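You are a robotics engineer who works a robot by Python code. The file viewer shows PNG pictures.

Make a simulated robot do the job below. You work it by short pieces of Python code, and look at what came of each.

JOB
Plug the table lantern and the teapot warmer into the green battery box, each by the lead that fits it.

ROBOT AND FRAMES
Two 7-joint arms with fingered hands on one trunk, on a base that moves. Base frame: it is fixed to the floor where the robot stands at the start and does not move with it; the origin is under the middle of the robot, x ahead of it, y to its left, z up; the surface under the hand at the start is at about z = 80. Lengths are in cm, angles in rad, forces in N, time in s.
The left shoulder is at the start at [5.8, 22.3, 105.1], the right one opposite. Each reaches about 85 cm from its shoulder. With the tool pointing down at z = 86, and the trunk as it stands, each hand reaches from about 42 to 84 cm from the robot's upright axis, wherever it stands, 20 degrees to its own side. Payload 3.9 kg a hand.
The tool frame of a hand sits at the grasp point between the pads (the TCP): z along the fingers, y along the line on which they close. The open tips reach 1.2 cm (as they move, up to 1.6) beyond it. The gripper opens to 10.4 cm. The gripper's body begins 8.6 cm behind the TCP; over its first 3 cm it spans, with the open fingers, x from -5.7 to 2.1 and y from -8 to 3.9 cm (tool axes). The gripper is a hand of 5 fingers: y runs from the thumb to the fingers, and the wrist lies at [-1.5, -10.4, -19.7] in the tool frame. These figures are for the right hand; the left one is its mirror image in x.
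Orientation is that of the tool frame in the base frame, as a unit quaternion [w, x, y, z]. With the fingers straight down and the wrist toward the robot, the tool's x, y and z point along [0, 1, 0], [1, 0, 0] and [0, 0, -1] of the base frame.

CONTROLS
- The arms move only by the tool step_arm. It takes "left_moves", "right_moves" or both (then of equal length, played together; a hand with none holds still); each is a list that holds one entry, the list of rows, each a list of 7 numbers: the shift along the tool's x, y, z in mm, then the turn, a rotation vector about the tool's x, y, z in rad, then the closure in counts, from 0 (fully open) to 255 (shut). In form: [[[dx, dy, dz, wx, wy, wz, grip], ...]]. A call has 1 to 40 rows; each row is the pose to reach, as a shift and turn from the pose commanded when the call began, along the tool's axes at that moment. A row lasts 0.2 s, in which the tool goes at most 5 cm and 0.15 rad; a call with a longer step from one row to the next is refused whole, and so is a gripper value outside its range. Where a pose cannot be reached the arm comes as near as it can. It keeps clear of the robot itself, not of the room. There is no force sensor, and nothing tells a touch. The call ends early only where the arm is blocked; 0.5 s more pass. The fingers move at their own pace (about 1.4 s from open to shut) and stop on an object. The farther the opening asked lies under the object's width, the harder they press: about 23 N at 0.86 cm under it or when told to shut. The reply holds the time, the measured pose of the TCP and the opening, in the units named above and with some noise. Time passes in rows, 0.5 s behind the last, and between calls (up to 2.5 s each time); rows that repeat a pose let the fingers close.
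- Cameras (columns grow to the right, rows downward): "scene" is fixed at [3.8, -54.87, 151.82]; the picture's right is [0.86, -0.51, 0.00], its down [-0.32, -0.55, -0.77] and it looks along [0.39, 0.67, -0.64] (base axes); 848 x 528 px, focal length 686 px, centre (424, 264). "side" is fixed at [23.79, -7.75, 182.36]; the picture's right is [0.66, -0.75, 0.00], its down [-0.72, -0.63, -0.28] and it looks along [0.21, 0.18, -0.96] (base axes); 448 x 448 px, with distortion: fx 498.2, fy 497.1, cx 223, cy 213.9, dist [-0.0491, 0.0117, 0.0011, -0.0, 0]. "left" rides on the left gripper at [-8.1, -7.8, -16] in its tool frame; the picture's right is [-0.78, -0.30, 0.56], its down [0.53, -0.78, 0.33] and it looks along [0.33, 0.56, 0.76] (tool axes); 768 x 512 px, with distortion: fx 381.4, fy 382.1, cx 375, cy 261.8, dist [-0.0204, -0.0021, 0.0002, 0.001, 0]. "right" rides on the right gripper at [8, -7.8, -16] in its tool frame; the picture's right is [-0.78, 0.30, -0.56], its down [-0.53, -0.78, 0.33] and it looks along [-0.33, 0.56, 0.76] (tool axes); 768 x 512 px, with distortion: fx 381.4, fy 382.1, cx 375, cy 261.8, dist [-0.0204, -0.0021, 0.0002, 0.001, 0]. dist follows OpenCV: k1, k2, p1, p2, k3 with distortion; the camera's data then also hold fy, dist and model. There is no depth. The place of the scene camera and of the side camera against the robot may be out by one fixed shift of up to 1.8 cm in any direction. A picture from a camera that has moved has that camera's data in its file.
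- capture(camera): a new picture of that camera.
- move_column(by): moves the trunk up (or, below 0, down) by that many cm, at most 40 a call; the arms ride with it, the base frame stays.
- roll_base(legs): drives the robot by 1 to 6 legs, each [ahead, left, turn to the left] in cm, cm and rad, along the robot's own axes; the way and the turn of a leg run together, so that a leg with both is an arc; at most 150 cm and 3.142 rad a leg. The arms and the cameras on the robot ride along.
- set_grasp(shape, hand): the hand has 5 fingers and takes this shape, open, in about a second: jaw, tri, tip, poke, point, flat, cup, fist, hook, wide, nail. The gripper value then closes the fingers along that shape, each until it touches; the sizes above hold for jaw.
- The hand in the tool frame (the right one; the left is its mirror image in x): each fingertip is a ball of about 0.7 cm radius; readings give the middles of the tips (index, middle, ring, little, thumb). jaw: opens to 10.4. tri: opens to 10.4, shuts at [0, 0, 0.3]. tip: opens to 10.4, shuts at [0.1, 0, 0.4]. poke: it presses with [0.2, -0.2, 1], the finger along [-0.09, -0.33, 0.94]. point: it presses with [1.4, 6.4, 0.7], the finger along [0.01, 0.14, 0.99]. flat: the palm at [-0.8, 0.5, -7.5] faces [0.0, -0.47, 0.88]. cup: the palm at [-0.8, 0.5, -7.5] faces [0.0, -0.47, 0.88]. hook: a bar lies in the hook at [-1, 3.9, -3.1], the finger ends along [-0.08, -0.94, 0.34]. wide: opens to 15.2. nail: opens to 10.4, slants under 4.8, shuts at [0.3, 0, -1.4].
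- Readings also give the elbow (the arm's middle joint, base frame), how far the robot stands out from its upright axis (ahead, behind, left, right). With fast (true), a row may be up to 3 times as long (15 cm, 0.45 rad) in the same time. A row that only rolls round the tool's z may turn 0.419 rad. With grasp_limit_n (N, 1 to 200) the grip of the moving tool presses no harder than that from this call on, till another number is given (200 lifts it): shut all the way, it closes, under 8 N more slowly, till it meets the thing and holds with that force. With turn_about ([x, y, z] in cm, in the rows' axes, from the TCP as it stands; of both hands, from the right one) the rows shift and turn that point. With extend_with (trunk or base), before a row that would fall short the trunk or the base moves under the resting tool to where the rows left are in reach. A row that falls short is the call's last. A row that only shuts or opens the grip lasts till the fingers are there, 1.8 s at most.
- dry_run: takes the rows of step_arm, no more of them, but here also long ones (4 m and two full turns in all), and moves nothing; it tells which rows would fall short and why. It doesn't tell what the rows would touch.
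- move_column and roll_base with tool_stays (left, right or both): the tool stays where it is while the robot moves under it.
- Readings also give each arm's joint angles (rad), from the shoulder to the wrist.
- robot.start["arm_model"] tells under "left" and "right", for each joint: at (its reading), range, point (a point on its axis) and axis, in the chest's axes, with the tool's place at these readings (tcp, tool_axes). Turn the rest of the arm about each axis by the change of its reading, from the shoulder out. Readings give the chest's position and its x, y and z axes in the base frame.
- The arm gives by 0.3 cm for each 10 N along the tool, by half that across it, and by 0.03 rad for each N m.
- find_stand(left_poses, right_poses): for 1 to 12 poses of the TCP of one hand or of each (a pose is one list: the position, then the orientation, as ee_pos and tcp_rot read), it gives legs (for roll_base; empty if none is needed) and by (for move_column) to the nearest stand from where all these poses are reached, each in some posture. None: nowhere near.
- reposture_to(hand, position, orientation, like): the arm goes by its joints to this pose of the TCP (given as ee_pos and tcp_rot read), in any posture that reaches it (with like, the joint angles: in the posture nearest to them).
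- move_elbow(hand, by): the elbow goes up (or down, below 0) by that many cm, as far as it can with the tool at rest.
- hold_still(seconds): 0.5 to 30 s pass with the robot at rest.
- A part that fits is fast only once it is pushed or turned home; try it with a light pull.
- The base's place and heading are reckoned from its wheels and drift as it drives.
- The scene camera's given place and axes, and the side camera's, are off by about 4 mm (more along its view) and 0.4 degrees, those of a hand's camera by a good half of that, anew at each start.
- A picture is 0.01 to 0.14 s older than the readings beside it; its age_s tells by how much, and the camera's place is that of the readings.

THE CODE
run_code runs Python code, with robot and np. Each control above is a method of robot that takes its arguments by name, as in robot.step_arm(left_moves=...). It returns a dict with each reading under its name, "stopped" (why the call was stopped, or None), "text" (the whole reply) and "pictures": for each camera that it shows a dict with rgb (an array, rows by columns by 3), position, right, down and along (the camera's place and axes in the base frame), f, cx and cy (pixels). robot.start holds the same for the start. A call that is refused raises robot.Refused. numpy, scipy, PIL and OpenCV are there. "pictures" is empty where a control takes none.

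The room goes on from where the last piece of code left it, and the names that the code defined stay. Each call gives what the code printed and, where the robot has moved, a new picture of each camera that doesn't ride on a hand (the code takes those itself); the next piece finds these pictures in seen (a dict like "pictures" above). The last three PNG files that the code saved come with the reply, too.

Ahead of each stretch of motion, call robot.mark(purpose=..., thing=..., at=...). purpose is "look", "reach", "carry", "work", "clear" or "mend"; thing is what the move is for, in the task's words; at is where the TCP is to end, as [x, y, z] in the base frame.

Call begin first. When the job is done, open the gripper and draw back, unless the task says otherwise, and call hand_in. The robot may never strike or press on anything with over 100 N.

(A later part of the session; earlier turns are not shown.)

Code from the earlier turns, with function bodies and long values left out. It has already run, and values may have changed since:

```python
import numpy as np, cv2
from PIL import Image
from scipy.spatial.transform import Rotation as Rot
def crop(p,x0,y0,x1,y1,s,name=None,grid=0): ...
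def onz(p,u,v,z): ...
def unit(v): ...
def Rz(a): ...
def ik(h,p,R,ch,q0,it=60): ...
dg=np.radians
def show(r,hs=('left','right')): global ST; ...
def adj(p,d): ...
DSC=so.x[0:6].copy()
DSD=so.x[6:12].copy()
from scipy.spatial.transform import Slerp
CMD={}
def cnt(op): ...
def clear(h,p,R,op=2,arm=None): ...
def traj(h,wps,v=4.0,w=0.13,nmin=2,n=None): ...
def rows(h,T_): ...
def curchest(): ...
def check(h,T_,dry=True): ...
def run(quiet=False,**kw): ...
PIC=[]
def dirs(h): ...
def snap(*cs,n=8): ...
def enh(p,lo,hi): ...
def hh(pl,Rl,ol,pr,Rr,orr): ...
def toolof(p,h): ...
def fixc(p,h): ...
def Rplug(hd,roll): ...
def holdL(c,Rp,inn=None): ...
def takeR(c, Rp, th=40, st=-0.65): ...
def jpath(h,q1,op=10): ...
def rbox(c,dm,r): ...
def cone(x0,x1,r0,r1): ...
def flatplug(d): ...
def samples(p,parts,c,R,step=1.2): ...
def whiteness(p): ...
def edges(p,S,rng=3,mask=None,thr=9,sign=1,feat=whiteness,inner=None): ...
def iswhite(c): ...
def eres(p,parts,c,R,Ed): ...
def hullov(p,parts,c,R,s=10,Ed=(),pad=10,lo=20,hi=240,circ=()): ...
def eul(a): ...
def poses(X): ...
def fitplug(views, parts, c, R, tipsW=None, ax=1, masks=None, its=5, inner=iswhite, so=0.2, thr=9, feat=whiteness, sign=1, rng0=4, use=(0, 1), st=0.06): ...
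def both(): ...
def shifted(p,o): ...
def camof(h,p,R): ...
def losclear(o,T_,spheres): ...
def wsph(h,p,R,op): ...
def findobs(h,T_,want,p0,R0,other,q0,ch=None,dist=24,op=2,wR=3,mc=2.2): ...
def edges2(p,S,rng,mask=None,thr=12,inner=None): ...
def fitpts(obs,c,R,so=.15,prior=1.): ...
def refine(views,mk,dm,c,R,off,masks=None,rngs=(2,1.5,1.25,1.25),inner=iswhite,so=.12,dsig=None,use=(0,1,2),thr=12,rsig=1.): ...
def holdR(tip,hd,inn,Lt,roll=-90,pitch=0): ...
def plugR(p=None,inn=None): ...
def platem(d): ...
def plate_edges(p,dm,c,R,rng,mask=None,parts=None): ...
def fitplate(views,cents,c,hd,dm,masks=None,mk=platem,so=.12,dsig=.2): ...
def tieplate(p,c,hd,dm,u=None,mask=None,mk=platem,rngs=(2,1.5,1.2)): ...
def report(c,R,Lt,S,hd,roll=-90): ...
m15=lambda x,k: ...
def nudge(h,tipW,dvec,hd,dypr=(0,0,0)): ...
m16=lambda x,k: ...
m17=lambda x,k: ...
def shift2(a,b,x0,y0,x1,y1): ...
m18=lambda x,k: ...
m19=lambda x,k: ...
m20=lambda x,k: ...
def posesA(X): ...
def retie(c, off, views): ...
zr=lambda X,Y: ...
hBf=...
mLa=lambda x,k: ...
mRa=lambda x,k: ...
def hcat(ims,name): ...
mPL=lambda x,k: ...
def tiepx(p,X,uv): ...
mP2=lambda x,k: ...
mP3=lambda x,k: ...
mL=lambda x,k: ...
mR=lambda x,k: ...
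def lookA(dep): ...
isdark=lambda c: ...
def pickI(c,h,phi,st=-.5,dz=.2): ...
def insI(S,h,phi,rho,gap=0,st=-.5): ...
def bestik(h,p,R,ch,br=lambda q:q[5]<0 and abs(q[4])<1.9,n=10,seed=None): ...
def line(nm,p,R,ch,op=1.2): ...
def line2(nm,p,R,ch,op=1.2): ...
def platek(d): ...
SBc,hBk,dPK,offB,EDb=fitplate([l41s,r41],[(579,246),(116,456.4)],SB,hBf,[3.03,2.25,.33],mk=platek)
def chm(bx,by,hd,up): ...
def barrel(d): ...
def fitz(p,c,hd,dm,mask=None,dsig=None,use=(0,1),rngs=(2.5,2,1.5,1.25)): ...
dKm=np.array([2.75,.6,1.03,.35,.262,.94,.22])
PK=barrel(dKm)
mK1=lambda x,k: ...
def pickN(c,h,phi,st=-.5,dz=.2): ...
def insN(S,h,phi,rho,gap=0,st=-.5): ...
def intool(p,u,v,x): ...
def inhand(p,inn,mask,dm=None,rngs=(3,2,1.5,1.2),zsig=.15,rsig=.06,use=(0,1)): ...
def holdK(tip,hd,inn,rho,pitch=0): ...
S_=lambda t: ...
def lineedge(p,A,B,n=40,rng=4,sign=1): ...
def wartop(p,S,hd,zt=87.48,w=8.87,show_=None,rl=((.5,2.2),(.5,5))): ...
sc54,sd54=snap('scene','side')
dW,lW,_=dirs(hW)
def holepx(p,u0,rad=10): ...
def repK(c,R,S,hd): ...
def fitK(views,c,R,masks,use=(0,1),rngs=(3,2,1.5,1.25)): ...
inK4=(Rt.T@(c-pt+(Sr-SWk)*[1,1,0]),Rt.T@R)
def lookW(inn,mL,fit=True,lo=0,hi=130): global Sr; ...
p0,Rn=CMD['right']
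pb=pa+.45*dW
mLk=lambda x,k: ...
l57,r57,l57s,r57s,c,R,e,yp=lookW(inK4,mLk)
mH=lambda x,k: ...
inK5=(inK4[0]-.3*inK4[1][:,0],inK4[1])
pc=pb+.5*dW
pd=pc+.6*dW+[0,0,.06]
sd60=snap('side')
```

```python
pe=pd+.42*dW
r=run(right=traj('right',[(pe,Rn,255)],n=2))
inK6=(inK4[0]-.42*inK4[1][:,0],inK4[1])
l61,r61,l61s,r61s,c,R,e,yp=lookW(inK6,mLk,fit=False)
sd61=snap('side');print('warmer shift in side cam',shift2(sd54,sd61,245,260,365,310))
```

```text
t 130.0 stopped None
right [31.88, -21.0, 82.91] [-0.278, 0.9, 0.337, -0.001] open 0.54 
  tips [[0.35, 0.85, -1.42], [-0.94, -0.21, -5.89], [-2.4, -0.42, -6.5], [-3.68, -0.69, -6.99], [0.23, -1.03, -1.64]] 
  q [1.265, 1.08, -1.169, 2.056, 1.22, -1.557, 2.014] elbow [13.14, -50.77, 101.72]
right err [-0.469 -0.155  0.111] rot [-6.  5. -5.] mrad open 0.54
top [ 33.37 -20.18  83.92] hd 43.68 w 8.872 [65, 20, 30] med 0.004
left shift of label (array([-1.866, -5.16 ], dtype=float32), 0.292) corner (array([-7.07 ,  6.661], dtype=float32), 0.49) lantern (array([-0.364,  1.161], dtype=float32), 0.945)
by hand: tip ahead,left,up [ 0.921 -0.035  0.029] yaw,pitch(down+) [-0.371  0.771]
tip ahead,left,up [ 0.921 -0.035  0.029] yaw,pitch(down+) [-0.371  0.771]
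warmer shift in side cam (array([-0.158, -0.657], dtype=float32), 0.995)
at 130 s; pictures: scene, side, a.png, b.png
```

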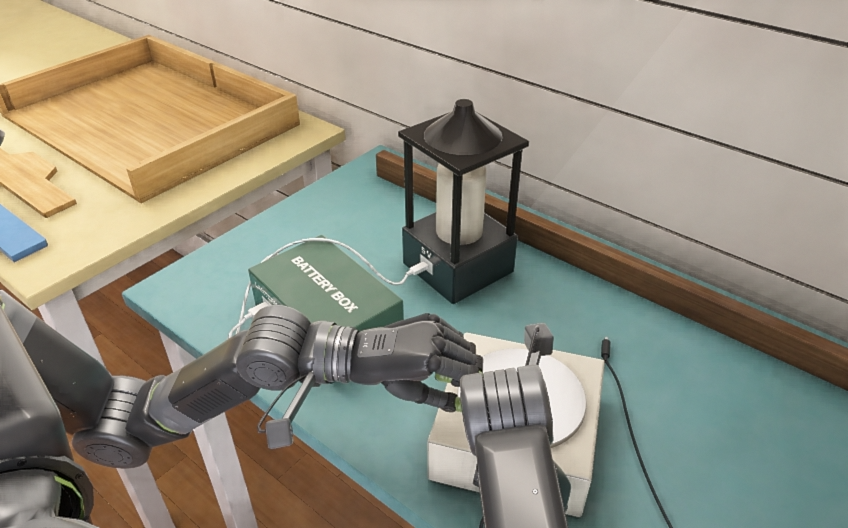

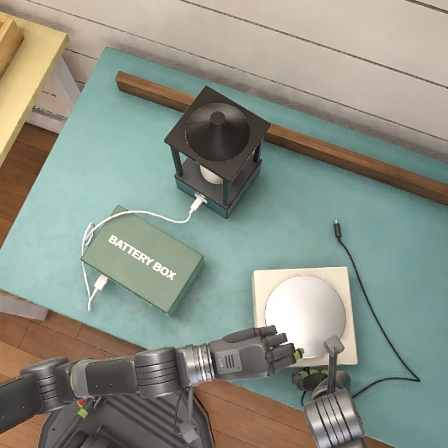

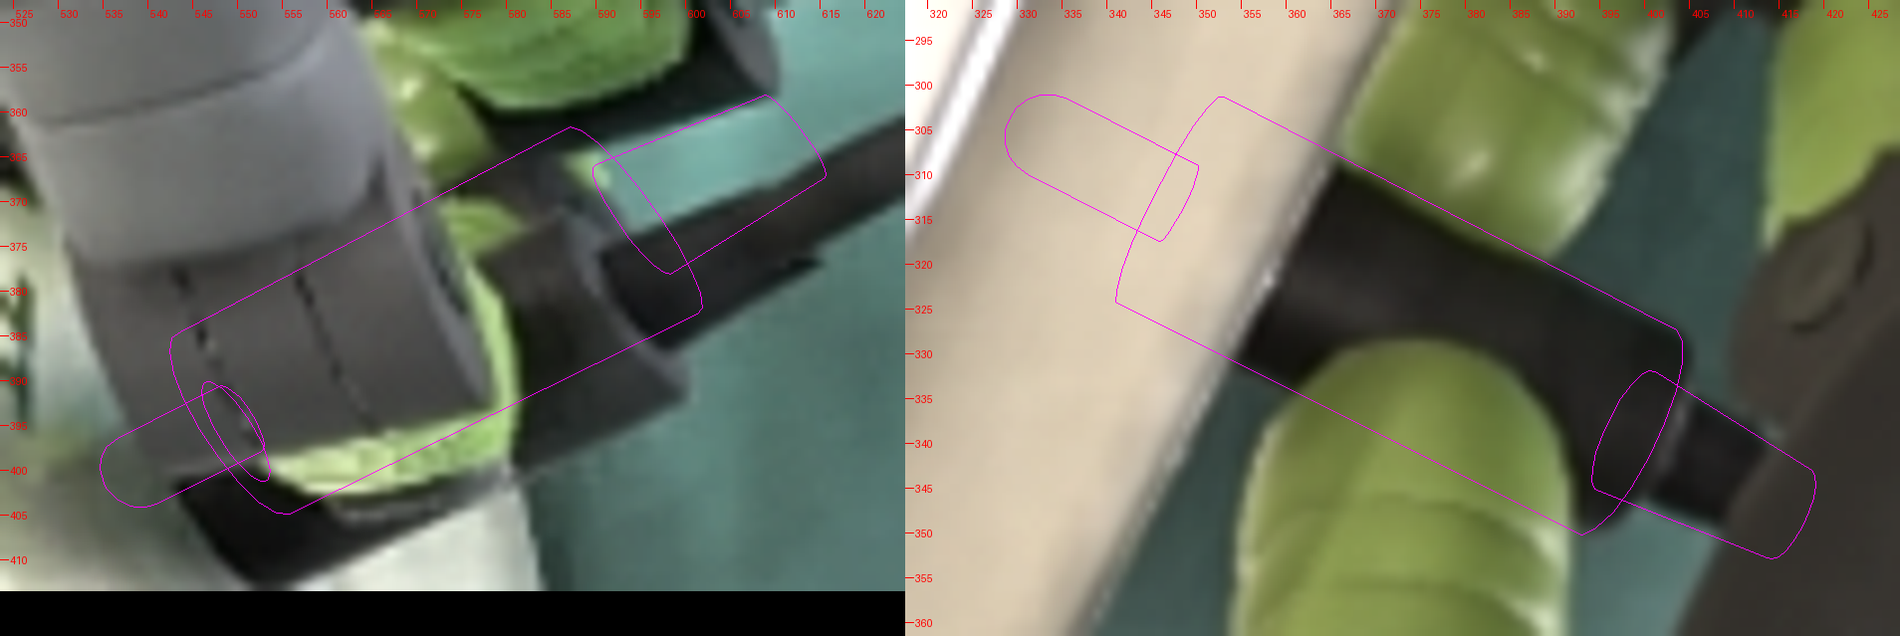

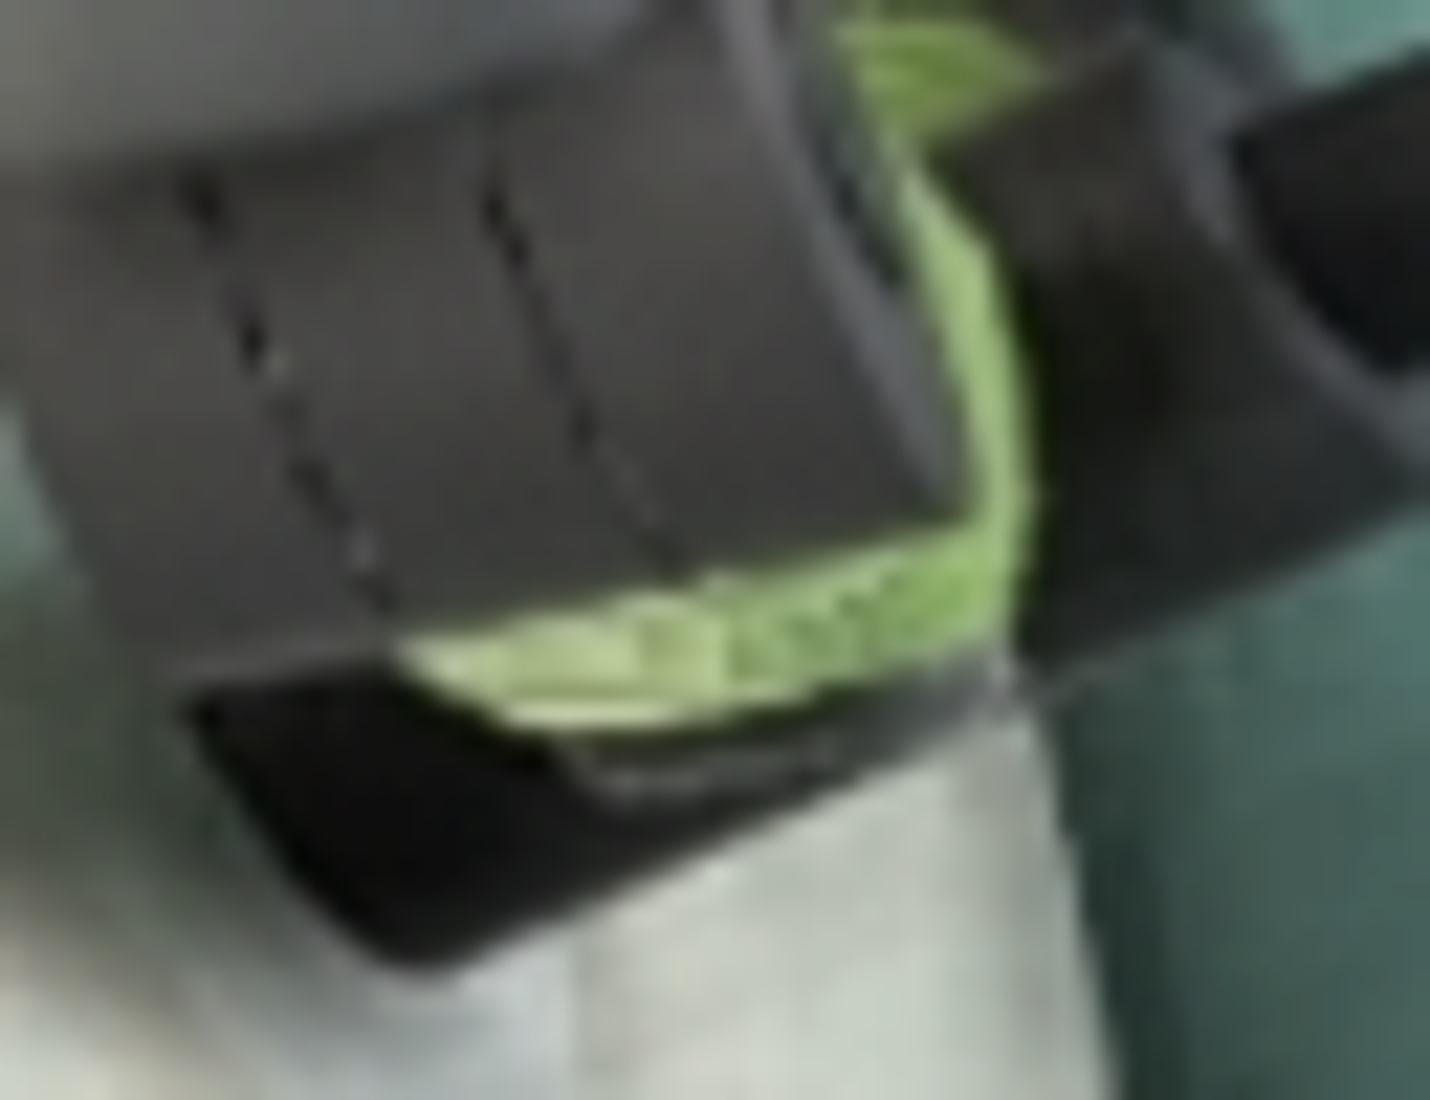

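```python
pf=pe-.5*dW+[0,0,.03]
r=run(right=traj('right',[(pf,Rn,255)],n=2))
l62,r62,_,_=both()
robot.mark(purpose='work',thing='light pull on the black plug in the 12 V socket',at=list(pf-.5*dW))
r=run(right=traj('right',[(pf-.5*dW,Rn,255)],n=3),grasp_limit_n=4)
l63,r63,_,_=both();sc63,sd63=snap('scene','side')
hcat([crop(enh(p,0,150),505,345,635,435,7,grid=10) for p in(l62,l63)],'a.png')
hcat([crop(enh(p,0,200),320,280,430,365,8,grid=10) for p in(r62,r63)],'b.png')
print('warmer shift in side cam',shift2(sd54,sd63,245,260,365,310))
s63=adj(sc63,DSC);d63=adj(sd63,DSD)
c0=(onz(s63,606.5,348,80.78)+onz(d63,337.5,229.5,80.78))/2
k1s,k1hs,_,Ed=fitz(s63,c0,52,dKm,None,use=(0,),rngs=(3,2,1.5,1.2));k1d,k1hd,_,Ed2=fitz(d63,c0,52,dKm,None,use=(0,),rngs=(3,2,1.5,1.2))
hcat([hullov(s63,PK,k1s,Rz(dg(k1hs)),s=12,pad=14,lo=0,hi=220,Ed=Ed),hullov(d63,PK,k1d,Rz(dg(k1hd)),s=14,pad=14,lo=0,hi=220,Ed=Ed2)],'c.png')
```

```text
t 130.7 stopped None
right [31.9, -21.07, 82.9] [-0.278, 0.899, 0.338, 0.0] open 0.54 
  tips [[0.35, 0.85, -1.42], [-0.94, -0.21, -5.89], [-2.4, -0.42, -6.5], [-3.68, -0.69, -6.99], [0.29, -1.14, -1.6]] 
  q [1.262, 1.091, -1.168, 2.066, 1.22, -1.552, 2.012] elbow [12.82, -51.34, 101.66]
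right err [-0.087  0.12   0.071] rot [-5.  3. -3.] mrad open 0.54
t 131.8 stopped None
right [31.7, -21.42, 82.91] [-0.278, 0.899, 0.338, 0.0] open 0.62 
  tips [[0.34, 0.91, -1.31], [-0.87, -0.3, -5.61], [-2.54, -0.53, -6.34], [-3.67, -0.77, -6.78], [0.41, -1.29, -1.48]] 
  q [1.258, 1.103, -1.162, 2.073, 1.223, -1.548, 2.009] elbow [12.53, -51.5, 101.87]
right err [0.075 0.114 0.081] rot [-5.  3. -3.] mrad open 0.62
warmer shift in side cam (array([-0.15 , -0.655], dtype=float32), 0.995)
fitz [59.    -9.009 80.78 ] hd 46.03 [2.75  0.6   1.03  0.35  0.262 0.94  0.22 ] 32 med 0.09
fitz [59.077 -8.96  80.78 ] hd 45.51 [2.75  0.6   1.03  0.35  0.262 0.94  0.22 ] 23 med 0.08
at 132 s; pictures: scene, side, a.png, b.png, c.png
```

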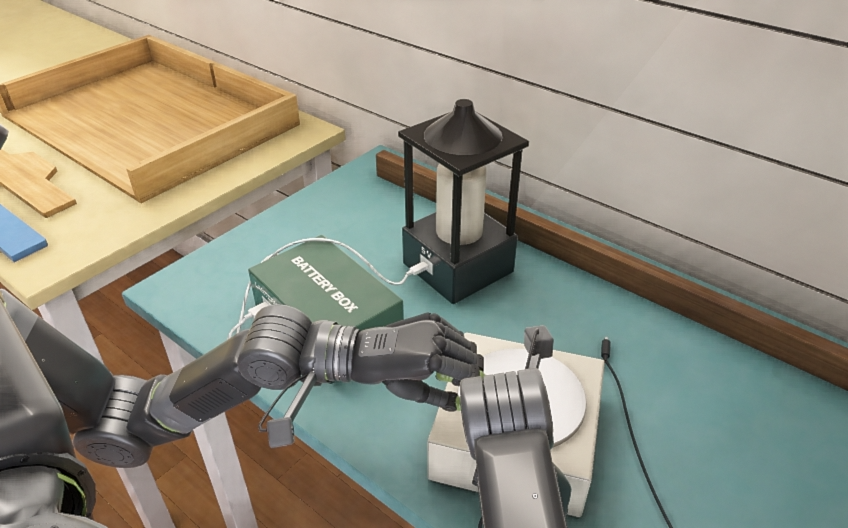

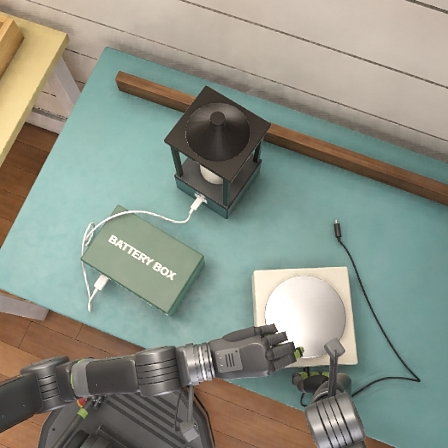

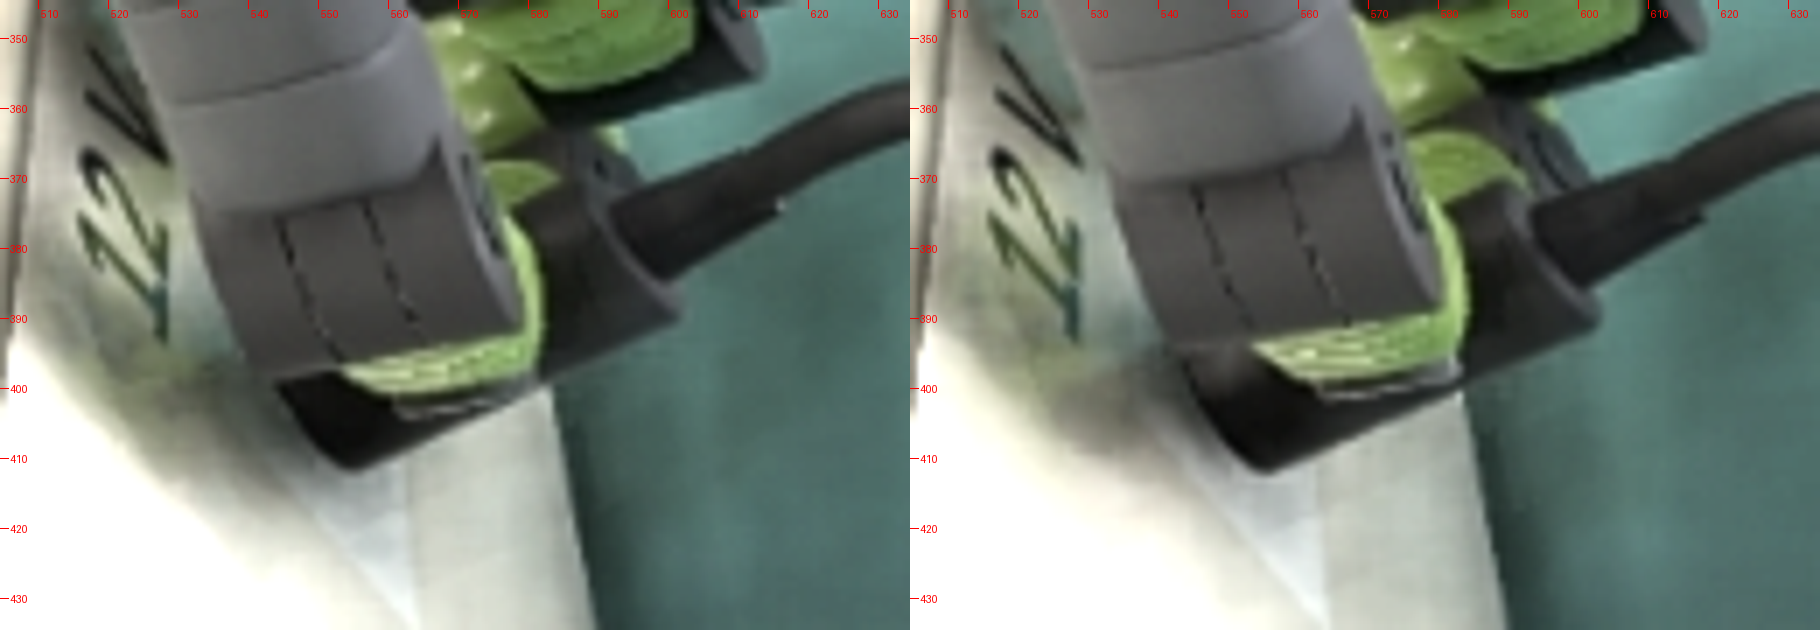

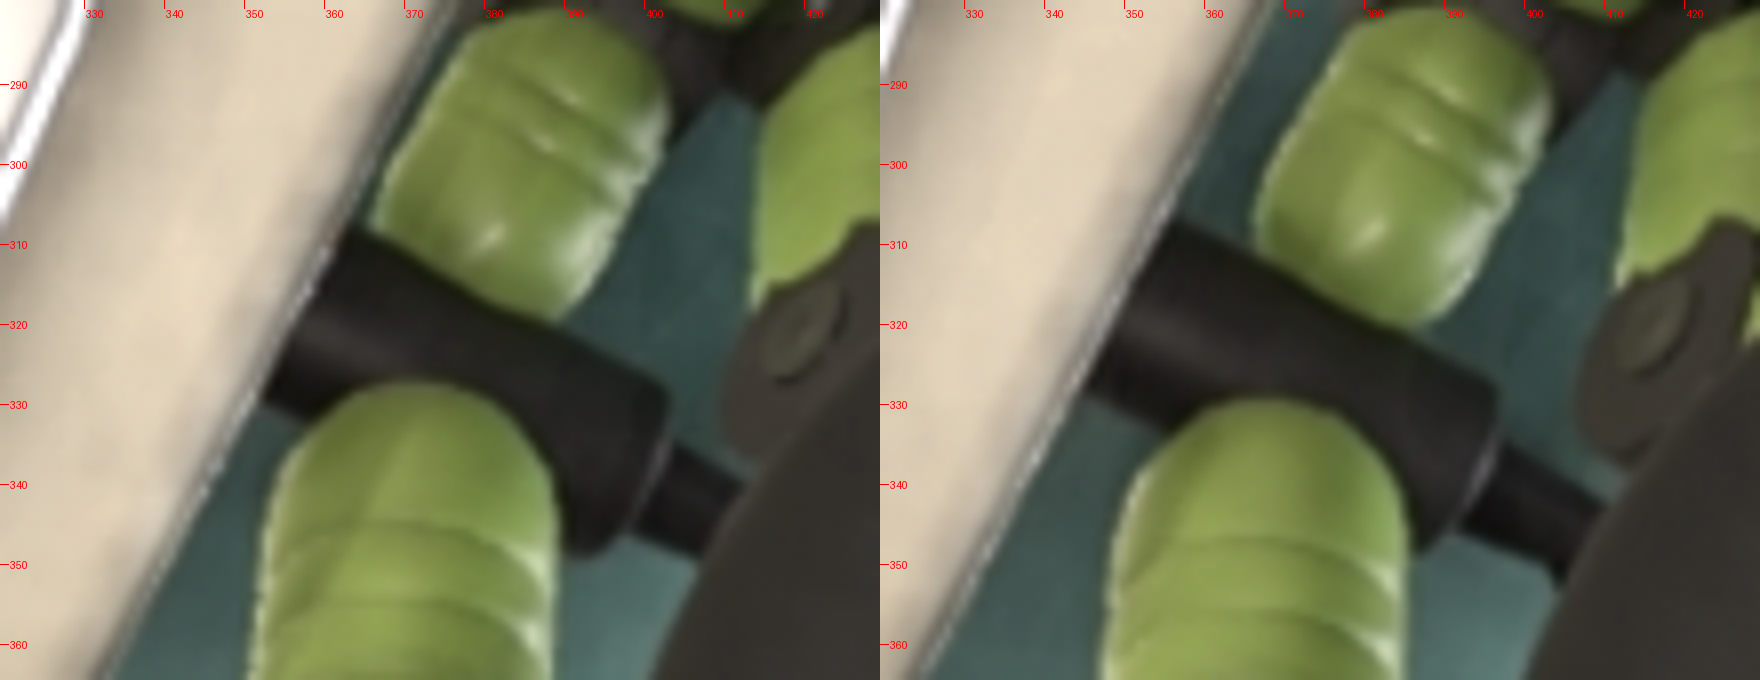

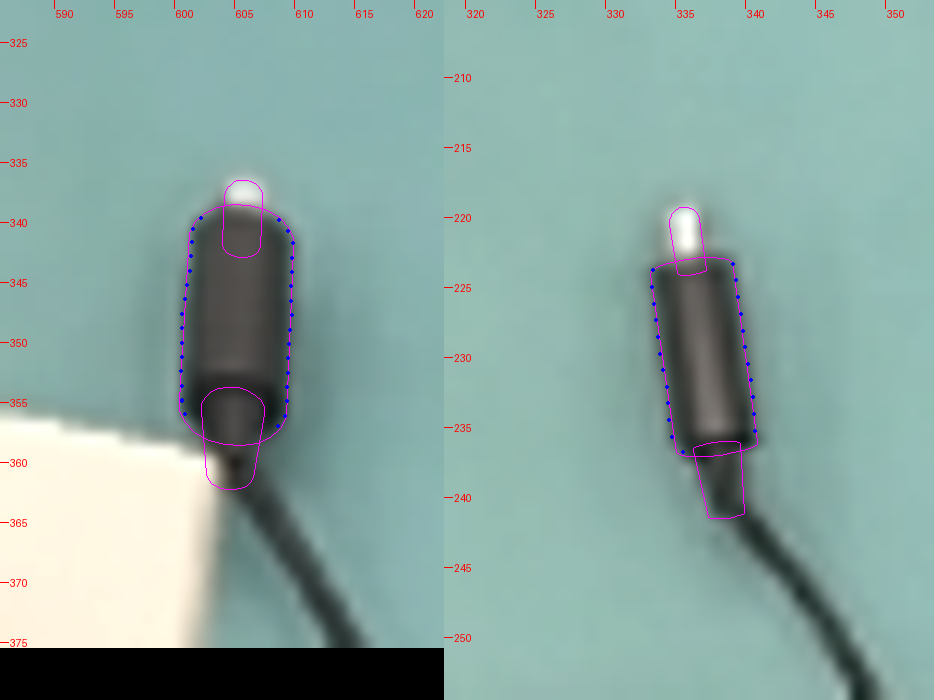

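```python
p0,R0=CMD['right']
pU=p0-5.5*R0[:,2]-.8*dW
Tr=[(p0,R0,cnt(2.9))]+[(p0+(pU-p0)*t,R0,cnt(2.9)) for t in(.1,.35,.7,1.)]
print(hh(*CMD['left'],2,pU,R0,4))
robot.mark(purpose='clear',thing='let go of the black plug in the teapot warmer',at=list(pU))
r=run(right=Tr,grasp_limit_n=5)
l64,r64,_,_=both()
crop(enh(l64,0,190),500,345,650,445,10,'a.png',grid=10);Image.fromarray(r64['rgb']).save('c.png')
K1=np.array([59.07,-8.68,80.78]);hK1=46.
NZ=np.array([.25,0,-1.43]);ch=curchest()
for phi in(0,5,10,14):
    p,R=pickN(K1,hK1,phi,st=-.7,dz=0);line('K1 %d'%phi,p,R,ch,4)
for phi in(5,10):
  for up in(14,21):
    ch=chm(-15.95,-5.25,.177,up)
    for rho in(30,40,50):
        p,R=insN(SBc,hBf,phi,rho,-.94)
        o=bestik('right',p,R,ch,n=8,seed=[.5,0,-.9,1.6,0,-1.6,2.5])
        print(phi,up,rho,'-' if o is None else ('m %.2f'%o[0],o[1].round(2),o[2][3].round()))
```

```text
(7.33, array([ 0.  , -1.7 ,  0.25]), array([-0.  , -2.7 ,  0.25]))
t 134.5 stopped None
right [32.05, -24.68, 87.48] [-0.281, 0.898, 0.338, 0.002] open 2.93 
  tips [[0.26, 2.25, -1.32], [-0.9, -0.41, -4.7], [-2.56, -0.72, -5.52], [-3.64, -0.81, -6.2], [0.19, -2.32, -1.49]] 
  q [1.319, 1.19, -1.087, 2.065, 1.34, -1.602, 1.909] elbow [10.53, -53.18, 103.68]
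right err [-0.024  0.174  0.011] rot [ 3.  1. -3.] mrad open 2.93
   K1 0 m 0.28 [ 1.53 -0.06 -1.43  0.31  0.73 -1.33  1.44] [ 23. -17. 103.] {'warmer': 2.4, 'table': -1.8}
   K1 5 m 0.48 [ 1.52  0.08 -1.49  0.59  0.76 -1.34  1.6 ] [ 24. -22. 102.] {'warmer': 1.7, 'table': -1.8}
   K1 10 m 0.57 [ 1.49  0.17 -1.45  0.75  0.7  -1.33  1.69] [ 24. -25. 102.] {'warmer': 0.9, 'table': -1.8}
   K1 14 m 0.63 [ 1.52  0.23 -1.56  0.85  0.78 -1.27  1.81] [ 25. -27. 102.] {'warmer': 0.2, 'table': -1.8}
5 14 30 ('m 0.06', array([ 0.82, -0.01, -1.17,  1.56,  0.64, -1.95,  2.87]), array([ 13., -20.,  98.]))
5 14 40 ('m 0.16', array([ 0.75,  0.07, -1.1 ,  1.66,  0.66, -1.82,  2.84]), array([ 12., -23.,  96.]))
5 14 50 ('m 0.20', array([ 0.51,  0.02, -0.83,  1.73,  0.49, -1.8 ,  2.6 ]), array([  6., -23.,  92.]))
5 21 30 ('m 0.16', array([ 0.57, -0.09, -1.01,  1.41,  0.3 , -1.85,  2.63]), array([  6., -19., 100.]))
5 21 40 ('m 0.29', array([ 0.52, -0.  , -0.97,  1.51,  0.39, -1.72,  2.62]), array([  6., -22.,  99.]))
5 21 50 ('m 0.39', array([ 0.4 ,  0.01, -0.81,  1.57,  0.39, -1.62,  2.49]), array([  2., -23.,  98.]))
10 14 30 ('m 0.06', array([ 0.8 , -0.01, -1.19,  1.6 ,  0.56, -1.95,  2.93]), array([ 12., -21.,  97.]))
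10 14 40 ('m 0.08', array([ 0.53, -0.06, -0.89,  1.7 ,  0.29, -1.93,  2.66]), array([  5., -20.,  92.]))
10 14 50 ('m 0.25', array([ 0.53,  0.06, -0.9 ,  1.77,  0.46, -1.76,  2.72]), array([  6., -24.,  92.]))
10 21 30 ('m 0.18', array([ 0.55, -0.07, -1.05,  1.45,  0.25, -1.82,  2.71]), array([  6., -20., 100.]))
10 21 40 ('m 0.30', array([ 0.48, -0.01, -0.97,  1.55,  0.3 , -1.7 ,  2.67]), array([  5., -22.,  99.]))
10 21 50 ('m 0.42', array([ 0.38,  0.03, -0.84,  1.61,  0.33, -1.58,  2.58]), array([  2., -24.,  97.]))
at 134 s; pictures: scene, side, a.png, c.png
```

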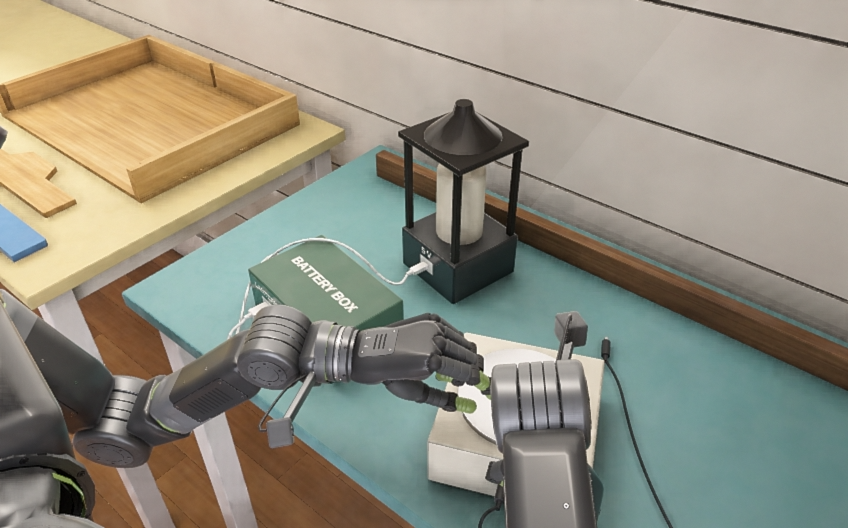

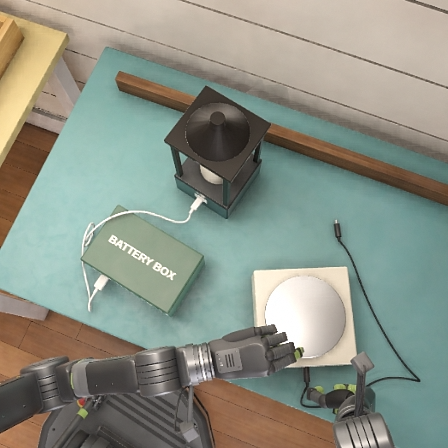

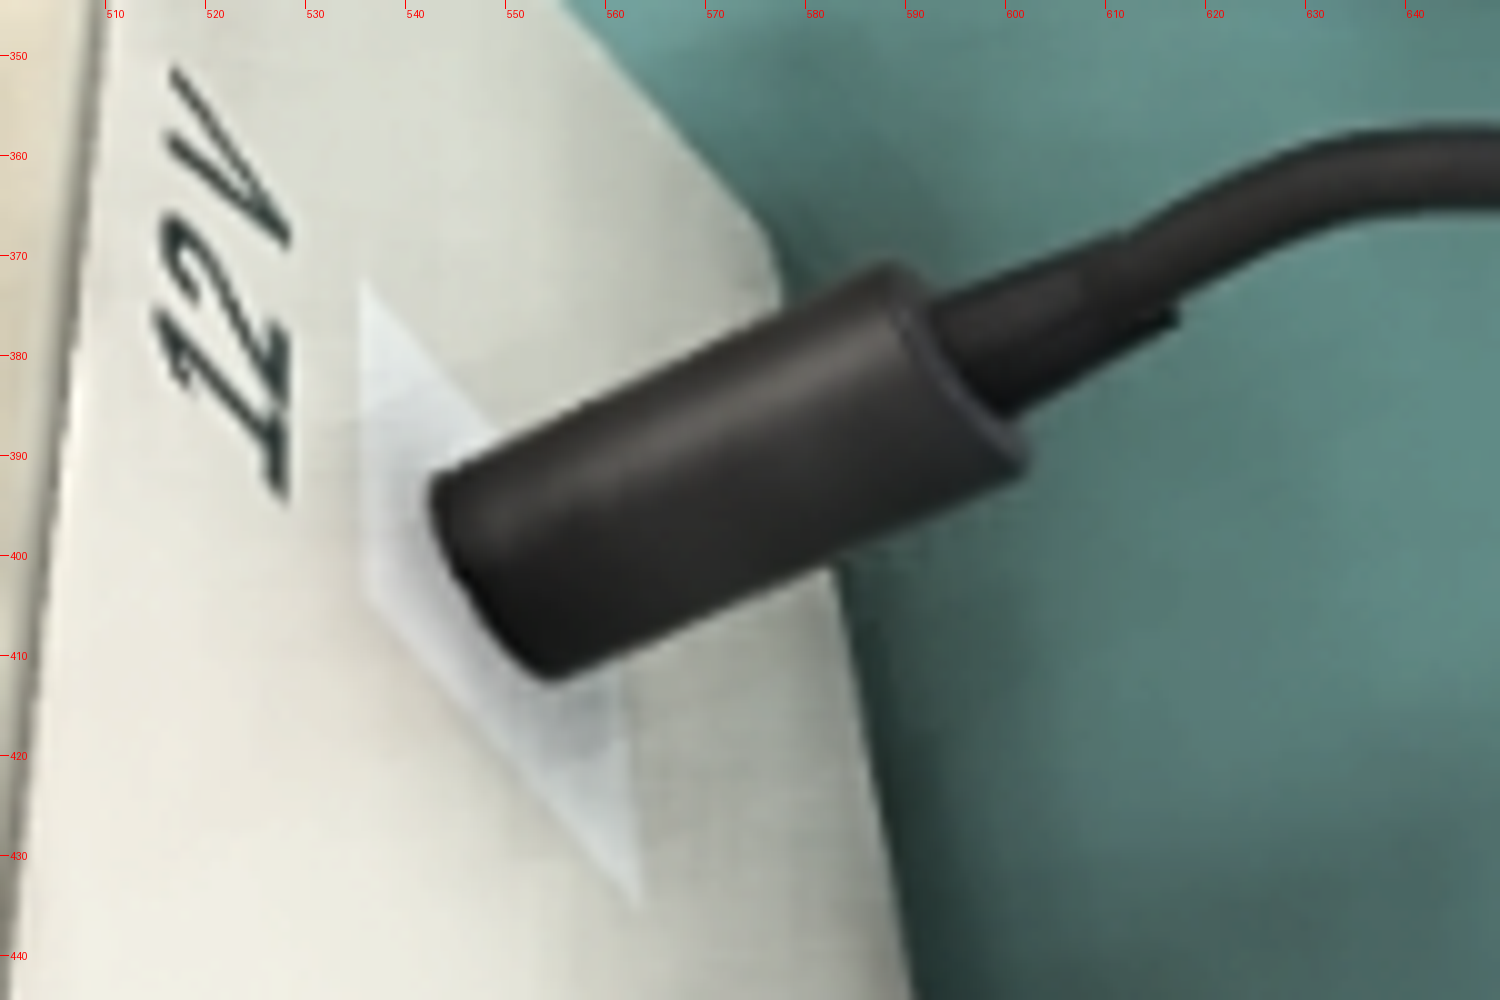

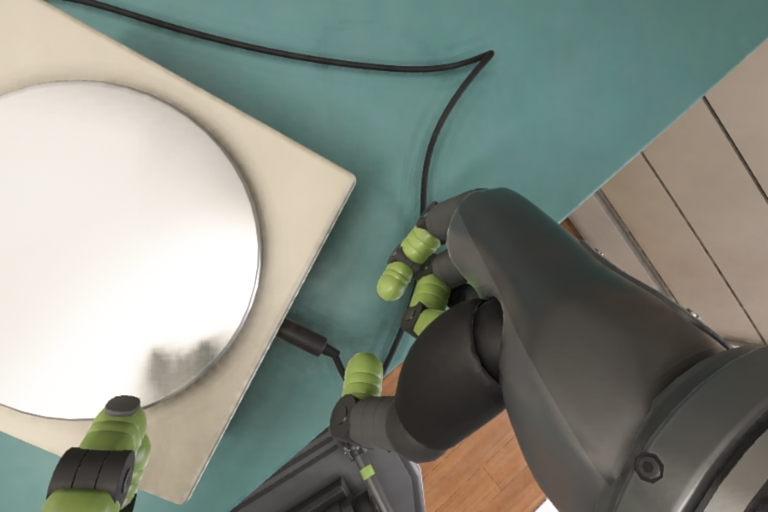

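```python
PHI=7
ch21=chm(-15.95,-5.25,.177,21);ch3=curchest();DB=np.array(dirs(hBf))
pB,RB=insN(SBc,hBf,PHI,43,0)
pl0,Rl0=CMD['left'];ql=np.array(ST['left_joint angles'])
OB=[]
for wv,yaw in(([-.36,.8,.48],-15),([-.36,.8,.48],-33),([-.45,.77,.45],-20)):
    want=np.array(wv)@DB
    R0=Rz(dg(yaw))@Rl0;cm=camof('left',np.zeros(3),R0);p0=SBc+24*unit(want)-cm['position']
    p,R=findobs('left',SBc,want,p0,R0,('right',pB,RB,4),ql,ch21,dist=24,wR=3,mc=3.5);OB.append((p,R))
    q,e,pts=ik('left',p,R,ch3,ql);print('   now:',q.round(2),round(e,3),pts[3].round(),{k:round(float(v),1) for k,v in clear('left',p,R,2,pts).items() if v<8})
    cm=camof('left',p,R);print('   los past right hand',losclear(cm['position'],SBc,wsph('right',pB,RB,4)))
```

```text
p [27.518 17.904 93.512] cam [10.382 27.06  95.472] D 24.0 dir [-0.497  0.722  0.48 ] px [650.17  347.636] clear 3.5 hands 10.4 los 6.0 turn 0.02 
 q [ 0.963  0.957 -1.688  1.459  0.532  0.798  0.417] 0.0 elbow [ -6.871  45.221 115.421] armclear 3.5
   now: [ 0.39  0.91 -0.25  1.97  2.23 -0.68 -1.25] 0.0 [-13.  44.  89.] {'box': 3.5, 'table': 7.0, 'yellow': -3.2}
   los past right hand 1.2059917535044524
p [23.901 13.128 93.511] cam [10.377 27.072 95.499] D 24.0 dir [-0.497  0.722  0.481] px [544.583 420.673] clear 3.5 hands 5.8 los 5.2 turn 0.02 
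 q [ 1.164  0.845 -1.972  1.4    0.447  1.003  0.504] 0.0 elbow [ -2.275  43.656 117.417] armclear 3.5
   now: [ 0.53  0.88 -0.39  1.92  2.37 -0.91 -1.35] 0.0 [-10.  43.  89.] {'box': 3.5, 'table': 6.0, 'yellow': -3.0}
   los past right hand 1.2061764882401314
p [24.673 15.327 93.534] cam [ 8.366 25.995 94.798] D 24.0 dir [-0.581  0.677  0.452] px [583.526 392.503] clear 3.5 hands 8.0 los 5.5 turn 0.06 
 q [ 0.951  0.957 -1.715  1.508  0.499  0.846  0.384] 0.0 elbow [ -7.06   45.201 115.191] armclear 3.5
   now: [ 0.32  0.87 -0.21  2.03  2.24 -0.74 -1.29] 0.0 [-14.  43.  88.] {'box': 3.5, 'table': 6.2, 'yellow': -4.7}
   los past right hand 0.8782518372698842
at 134 s; pictures: none, as the robot has not moved
```

```python
pOB,ROB=OB[0]
pk,Rk=pickN(K1,hK1,PHI,st=-.7,dz=0);pre=pk+[0,0,3.2]
pr0,Rr0=CMD['right'];sl=Slerp([0,1],Rot.from_matrix([Rr0,Rk]));S_=lambda t:sl(t).as_matrix()
Tr=traj('right',[((35,-25,93),S_(.1),cnt(2.9)),((46,-19,95.5),S_(.5),cnt(2.6)),((57,-10.5,90),S_(.93),cnt(2.3)),(pre,Rk,cnt(2.1))],v=3.4,w=.1)
sl2=Slerp([0,1],Rot.from_matrix([Rl0,ROB]))
pLm,RLm=np.array([28.5,3.,98.]),sl2(.6).as_matrix()
Tl=traj('left',[((31,-9,96),sl2(.2).as_matrix()),(pLm,RLm)],v=3.4,n=9)
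Tl=Tl+[Tl[-1]]*(len(Tr)-len(Tl))
check('right',Tr,False);check('left',Tl,False)
print([hh(a[0],a[1],2,b[0],b[1],4)[0] for a,b in zip(Tl,Tr)])
print(robot.dry_run(left_moves=[rows('left',Tl)],right_moves=[rows('right',Tr)])['text'])
```

```text
right 15 rows; clear {'warmer': (2.5, 1), 'table': (1.4, 14)} q [ 1.542  0.14  -1.426  0.706  0.728 -1.406  1.614] e 0.0 elbow [ 24.65  -23.657 103.395]
left 15 rows; clear {'warmer': (3.2, 0), 'table': (0.9, 5), 'yellow': (2.2, 8)} q [ 0.618  0.6   -0.527  2.248  1.006 -0.601 -0.156] e 0.0 elbow [-4.466 37.094 84.894]
[7.72, 8.46, 10.57, 12.93, 15.17, 17.68, 20.0, 20.02, 19.27, 18.0, 16.94, 16.13, 15.32, 14.72, 14.46]
every row is in reach
left fingertips at the last pose, as now bent (base frame): [[29.1, 1.9, 99.1], [26.1, 6.5, 100.5], [26.6, 8.1, 100.9], [27.0, 9.4, 101.3], [27.9, 3.9, 96.2]]
right fingertips at the last pose, as now bent (base frame): [[60.2, -10.6, 83.9], [57.3, -9.9, 87.1], [55.9, -10.9, 87.7], [55.0, -11.7, 88.3], [56.9, -7.5, 84.1]]
at 134 s; pictures: scene, side
```

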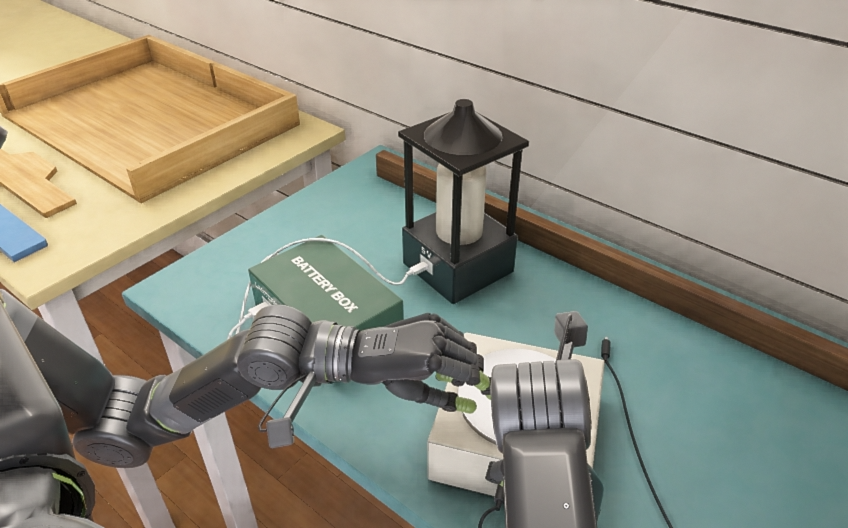

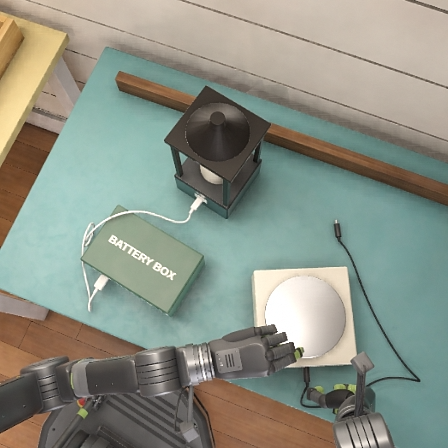

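```python
for P_,t in(((22,-4,98),.3),((20,-2,98),.5),((19,0,97),.7),((23,-6,100),.3),((20,-5,96),.5)):
    Tl=traj('left',[(np.array(P_,float),sl2(t).as_matrix())],v=3.,n=8);Tl=Tl+[Tl[-1]]*(len(Tr)-len(Tl))
    print(P_,t,end=' ');check('left',Tl,False);print('    hands',min(hh(a[0],a[1],2,b[0],b[1],4)[0] for a,b in zip(Tl,Tr)),robot.dry_run(left_moves=[rows('left',Tl)],right_moves=[rows('right',Tr)])['text'][:150].split('\n')[0])
```

```text
(22, -4, 98) 0.3 left 15 rows; clear {'warmer': (3.0, 0), 'table': (4.3, 0)} q [ 0.425  0.272 -0.6    2.501  0.446 -0.922  0.022] e 0.0 elbow [-6.254 26.689 78.412]
    hands 7.41 every row is in reach
(20, -2, 98) 0.5 left 15 rows; clear {'warmer': (3.0, 0), 'table': (2.6, 12), 'yellow': (0.1, 14)} q [ 0.713  0.711 -0.873  2.513  0.297 -0.621  0.549] e 0.029 elbow [-4.147 39.721 87.599]
    hands 7.49 left hand would fall short: row 7, 8, 9, 10, 11, 12, 13, 14, 15 (row 7: joint 4 at its end (1 is at the shoulder); short by 0.9 cm and 0.0 rad; the la
(19, 0, 97) 0.7 left 15 rows; clear {'warmer': (3.0, 0), 'table': (4.1, 2), 'yellow': (-2.3, 14)} q [ 0.538  0.76  -0.693  2.513  0.604 -0.512  0.234] e 0.023 elbow [-8.437 40.413 86.469]
    hands 7.55 left hand would fall short: row 7, 8, 9, 10, 11, 12, 13, 14, 15 (row 7: joint 4 at its end (1 is at the shoulder); short by 1.1 cm and 0.0 rad; the la
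(23, -6, 100) 0.3 left 15 rows; clear {'warmer': (3.1, 0), 'table': (3.9, 7)} q [ 0.499  0.157 -0.623  2.467  0.405 -1.021  0.028] e 0.0 elbow [-3.194 23.433 78.652]
    hands 7.37 every row is in reach
(20, -5, 96) 0.5 left 15 rows; clear {'warmer': (2.9, 0), 'table': (4.3, 0)} q [ 0.364  0.337 -0.652  2.511  0.456 -0.819 -0.   ] e 0.0 elbow [-8.588 28.264 78.322]
    hands 7.3 every row is in reach
at 134 s; pictures: scene, side
```

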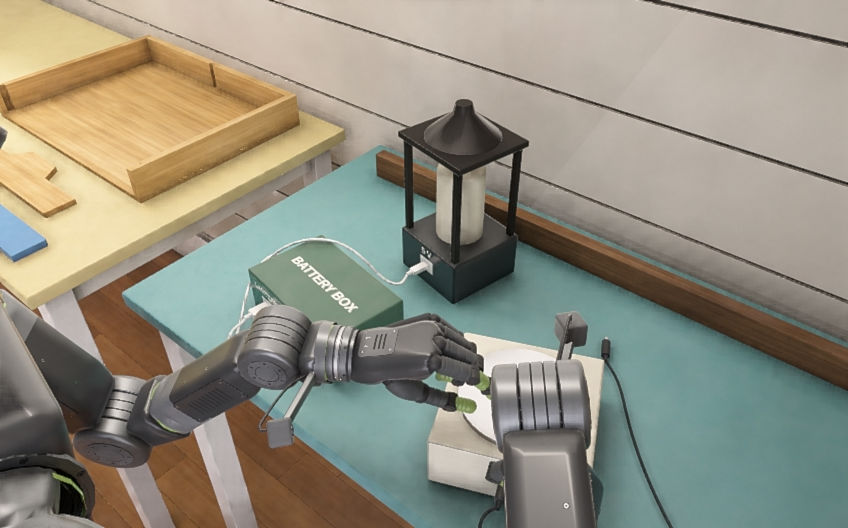

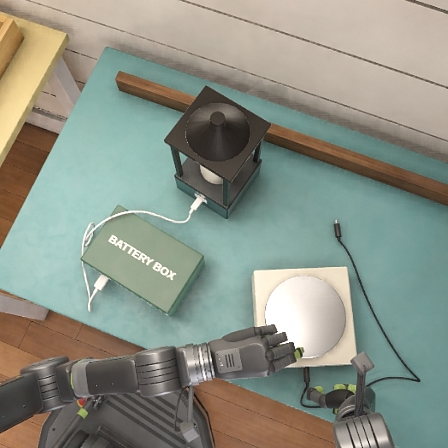

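```python
Tl=traj('left',[(np.array([22.5,-5.5,97.]),sl2(.35).as_matrix())],v=3.,n=8);Tl=Tl+[Tl[-1]]*(len(Tr)-len(Tl))
check('left',Tl,False);print(robot.dry_run(left_moves=[rows('left',Tl)],right_moves=[rows('right',Tr)])['text'][:60])
robot.mark(purpose='reach',thing='free plug of the black lead',at=list(pk))
r=run(left=Tl,right=Tr)
l65,r65,tL,tR=both()
Image.fromarray(r65['rgb']).save('c.png')
f1,fh1,_,Ed=fitz(r65,K1,hK1,dKm,lambda x,k:x[0]<345 or x[1]<340,use=(0,),rngs=(6,4,3,2,1.5,1.2))
hullov(r65,PK,f1,Rz(dg(fh1)),s=7,pad=45,lo=0,hi=220,Ed=Ed,circ=[(tR[0],.72),(tR[1],.8)]).save('a.png')
print('tips rel plug',(tR-f1)@np.array(dirs(fh1)).T,toolof(PIC[r65['id']],'right')[0]-pre)
```

```text
left 15 rows; clear {'warmer': (3.0, 0), 'table': (4.3, 0)} q [ 0.419  0.251 -0.645  2.457  0.418 -0.881  0.006] e 0.0 elbow [-6.278 25.915 78.165]
every row is in reach
left fingertips at the last pose, as n
t 138.7 stopped None
left [22.56, -5.31, 96.83] [0.39, 0.829, 0.33, 0.227] open 1.99 
  tips [[-0.15, 1.84, 0.4], [0.93, -0.38, -4.66], [2.54, -0.65, -5.55], [3.67, -0.91, -6.16], [-0.04, -1.88, 0.33]] 
  q [0.508, 0.347, -0.75, 2.459, 0.309, -0.836, 0.19] elbow [-4.56, 29.48, 79.87]
right [58.57, -8.89, 82.75] [-0.025, 0.919, 0.388, 0.056] open 2.26 
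  tips [[0.23, 1.83, -1.32], [-0.9, -0.41, -4.7], [-2.56, -0.72, -5.52], [-3.63, -0.84, -6.09], [0.27, -1.93, -1.5]] 
  q [1.552, 0.152, -1.445, 0.719, 0.756, -1.405, 1.621] elbow [24.69, -23.07, 104.09]
left err [ 0.06  0.19 -0.17] rot [3. 2. 4.] mrad open 1.99
right err [0.038 0.347 0.22 ] rot [ 2.  1. -4.] mrad open 2.26
fitz [59.107 -8.535 80.78 ] hd 45.42 [2.75  0.6   1.03  0.35  0.262 0.94  0.22 ] 84 med 0.09
tips rel plug [[-0.579 -1.71   3.254]
 [-0.577  2.05   3.451]] [0.023 0.32  0.172]
at 139 s; pictures: scene, side, c.png, a.png
```

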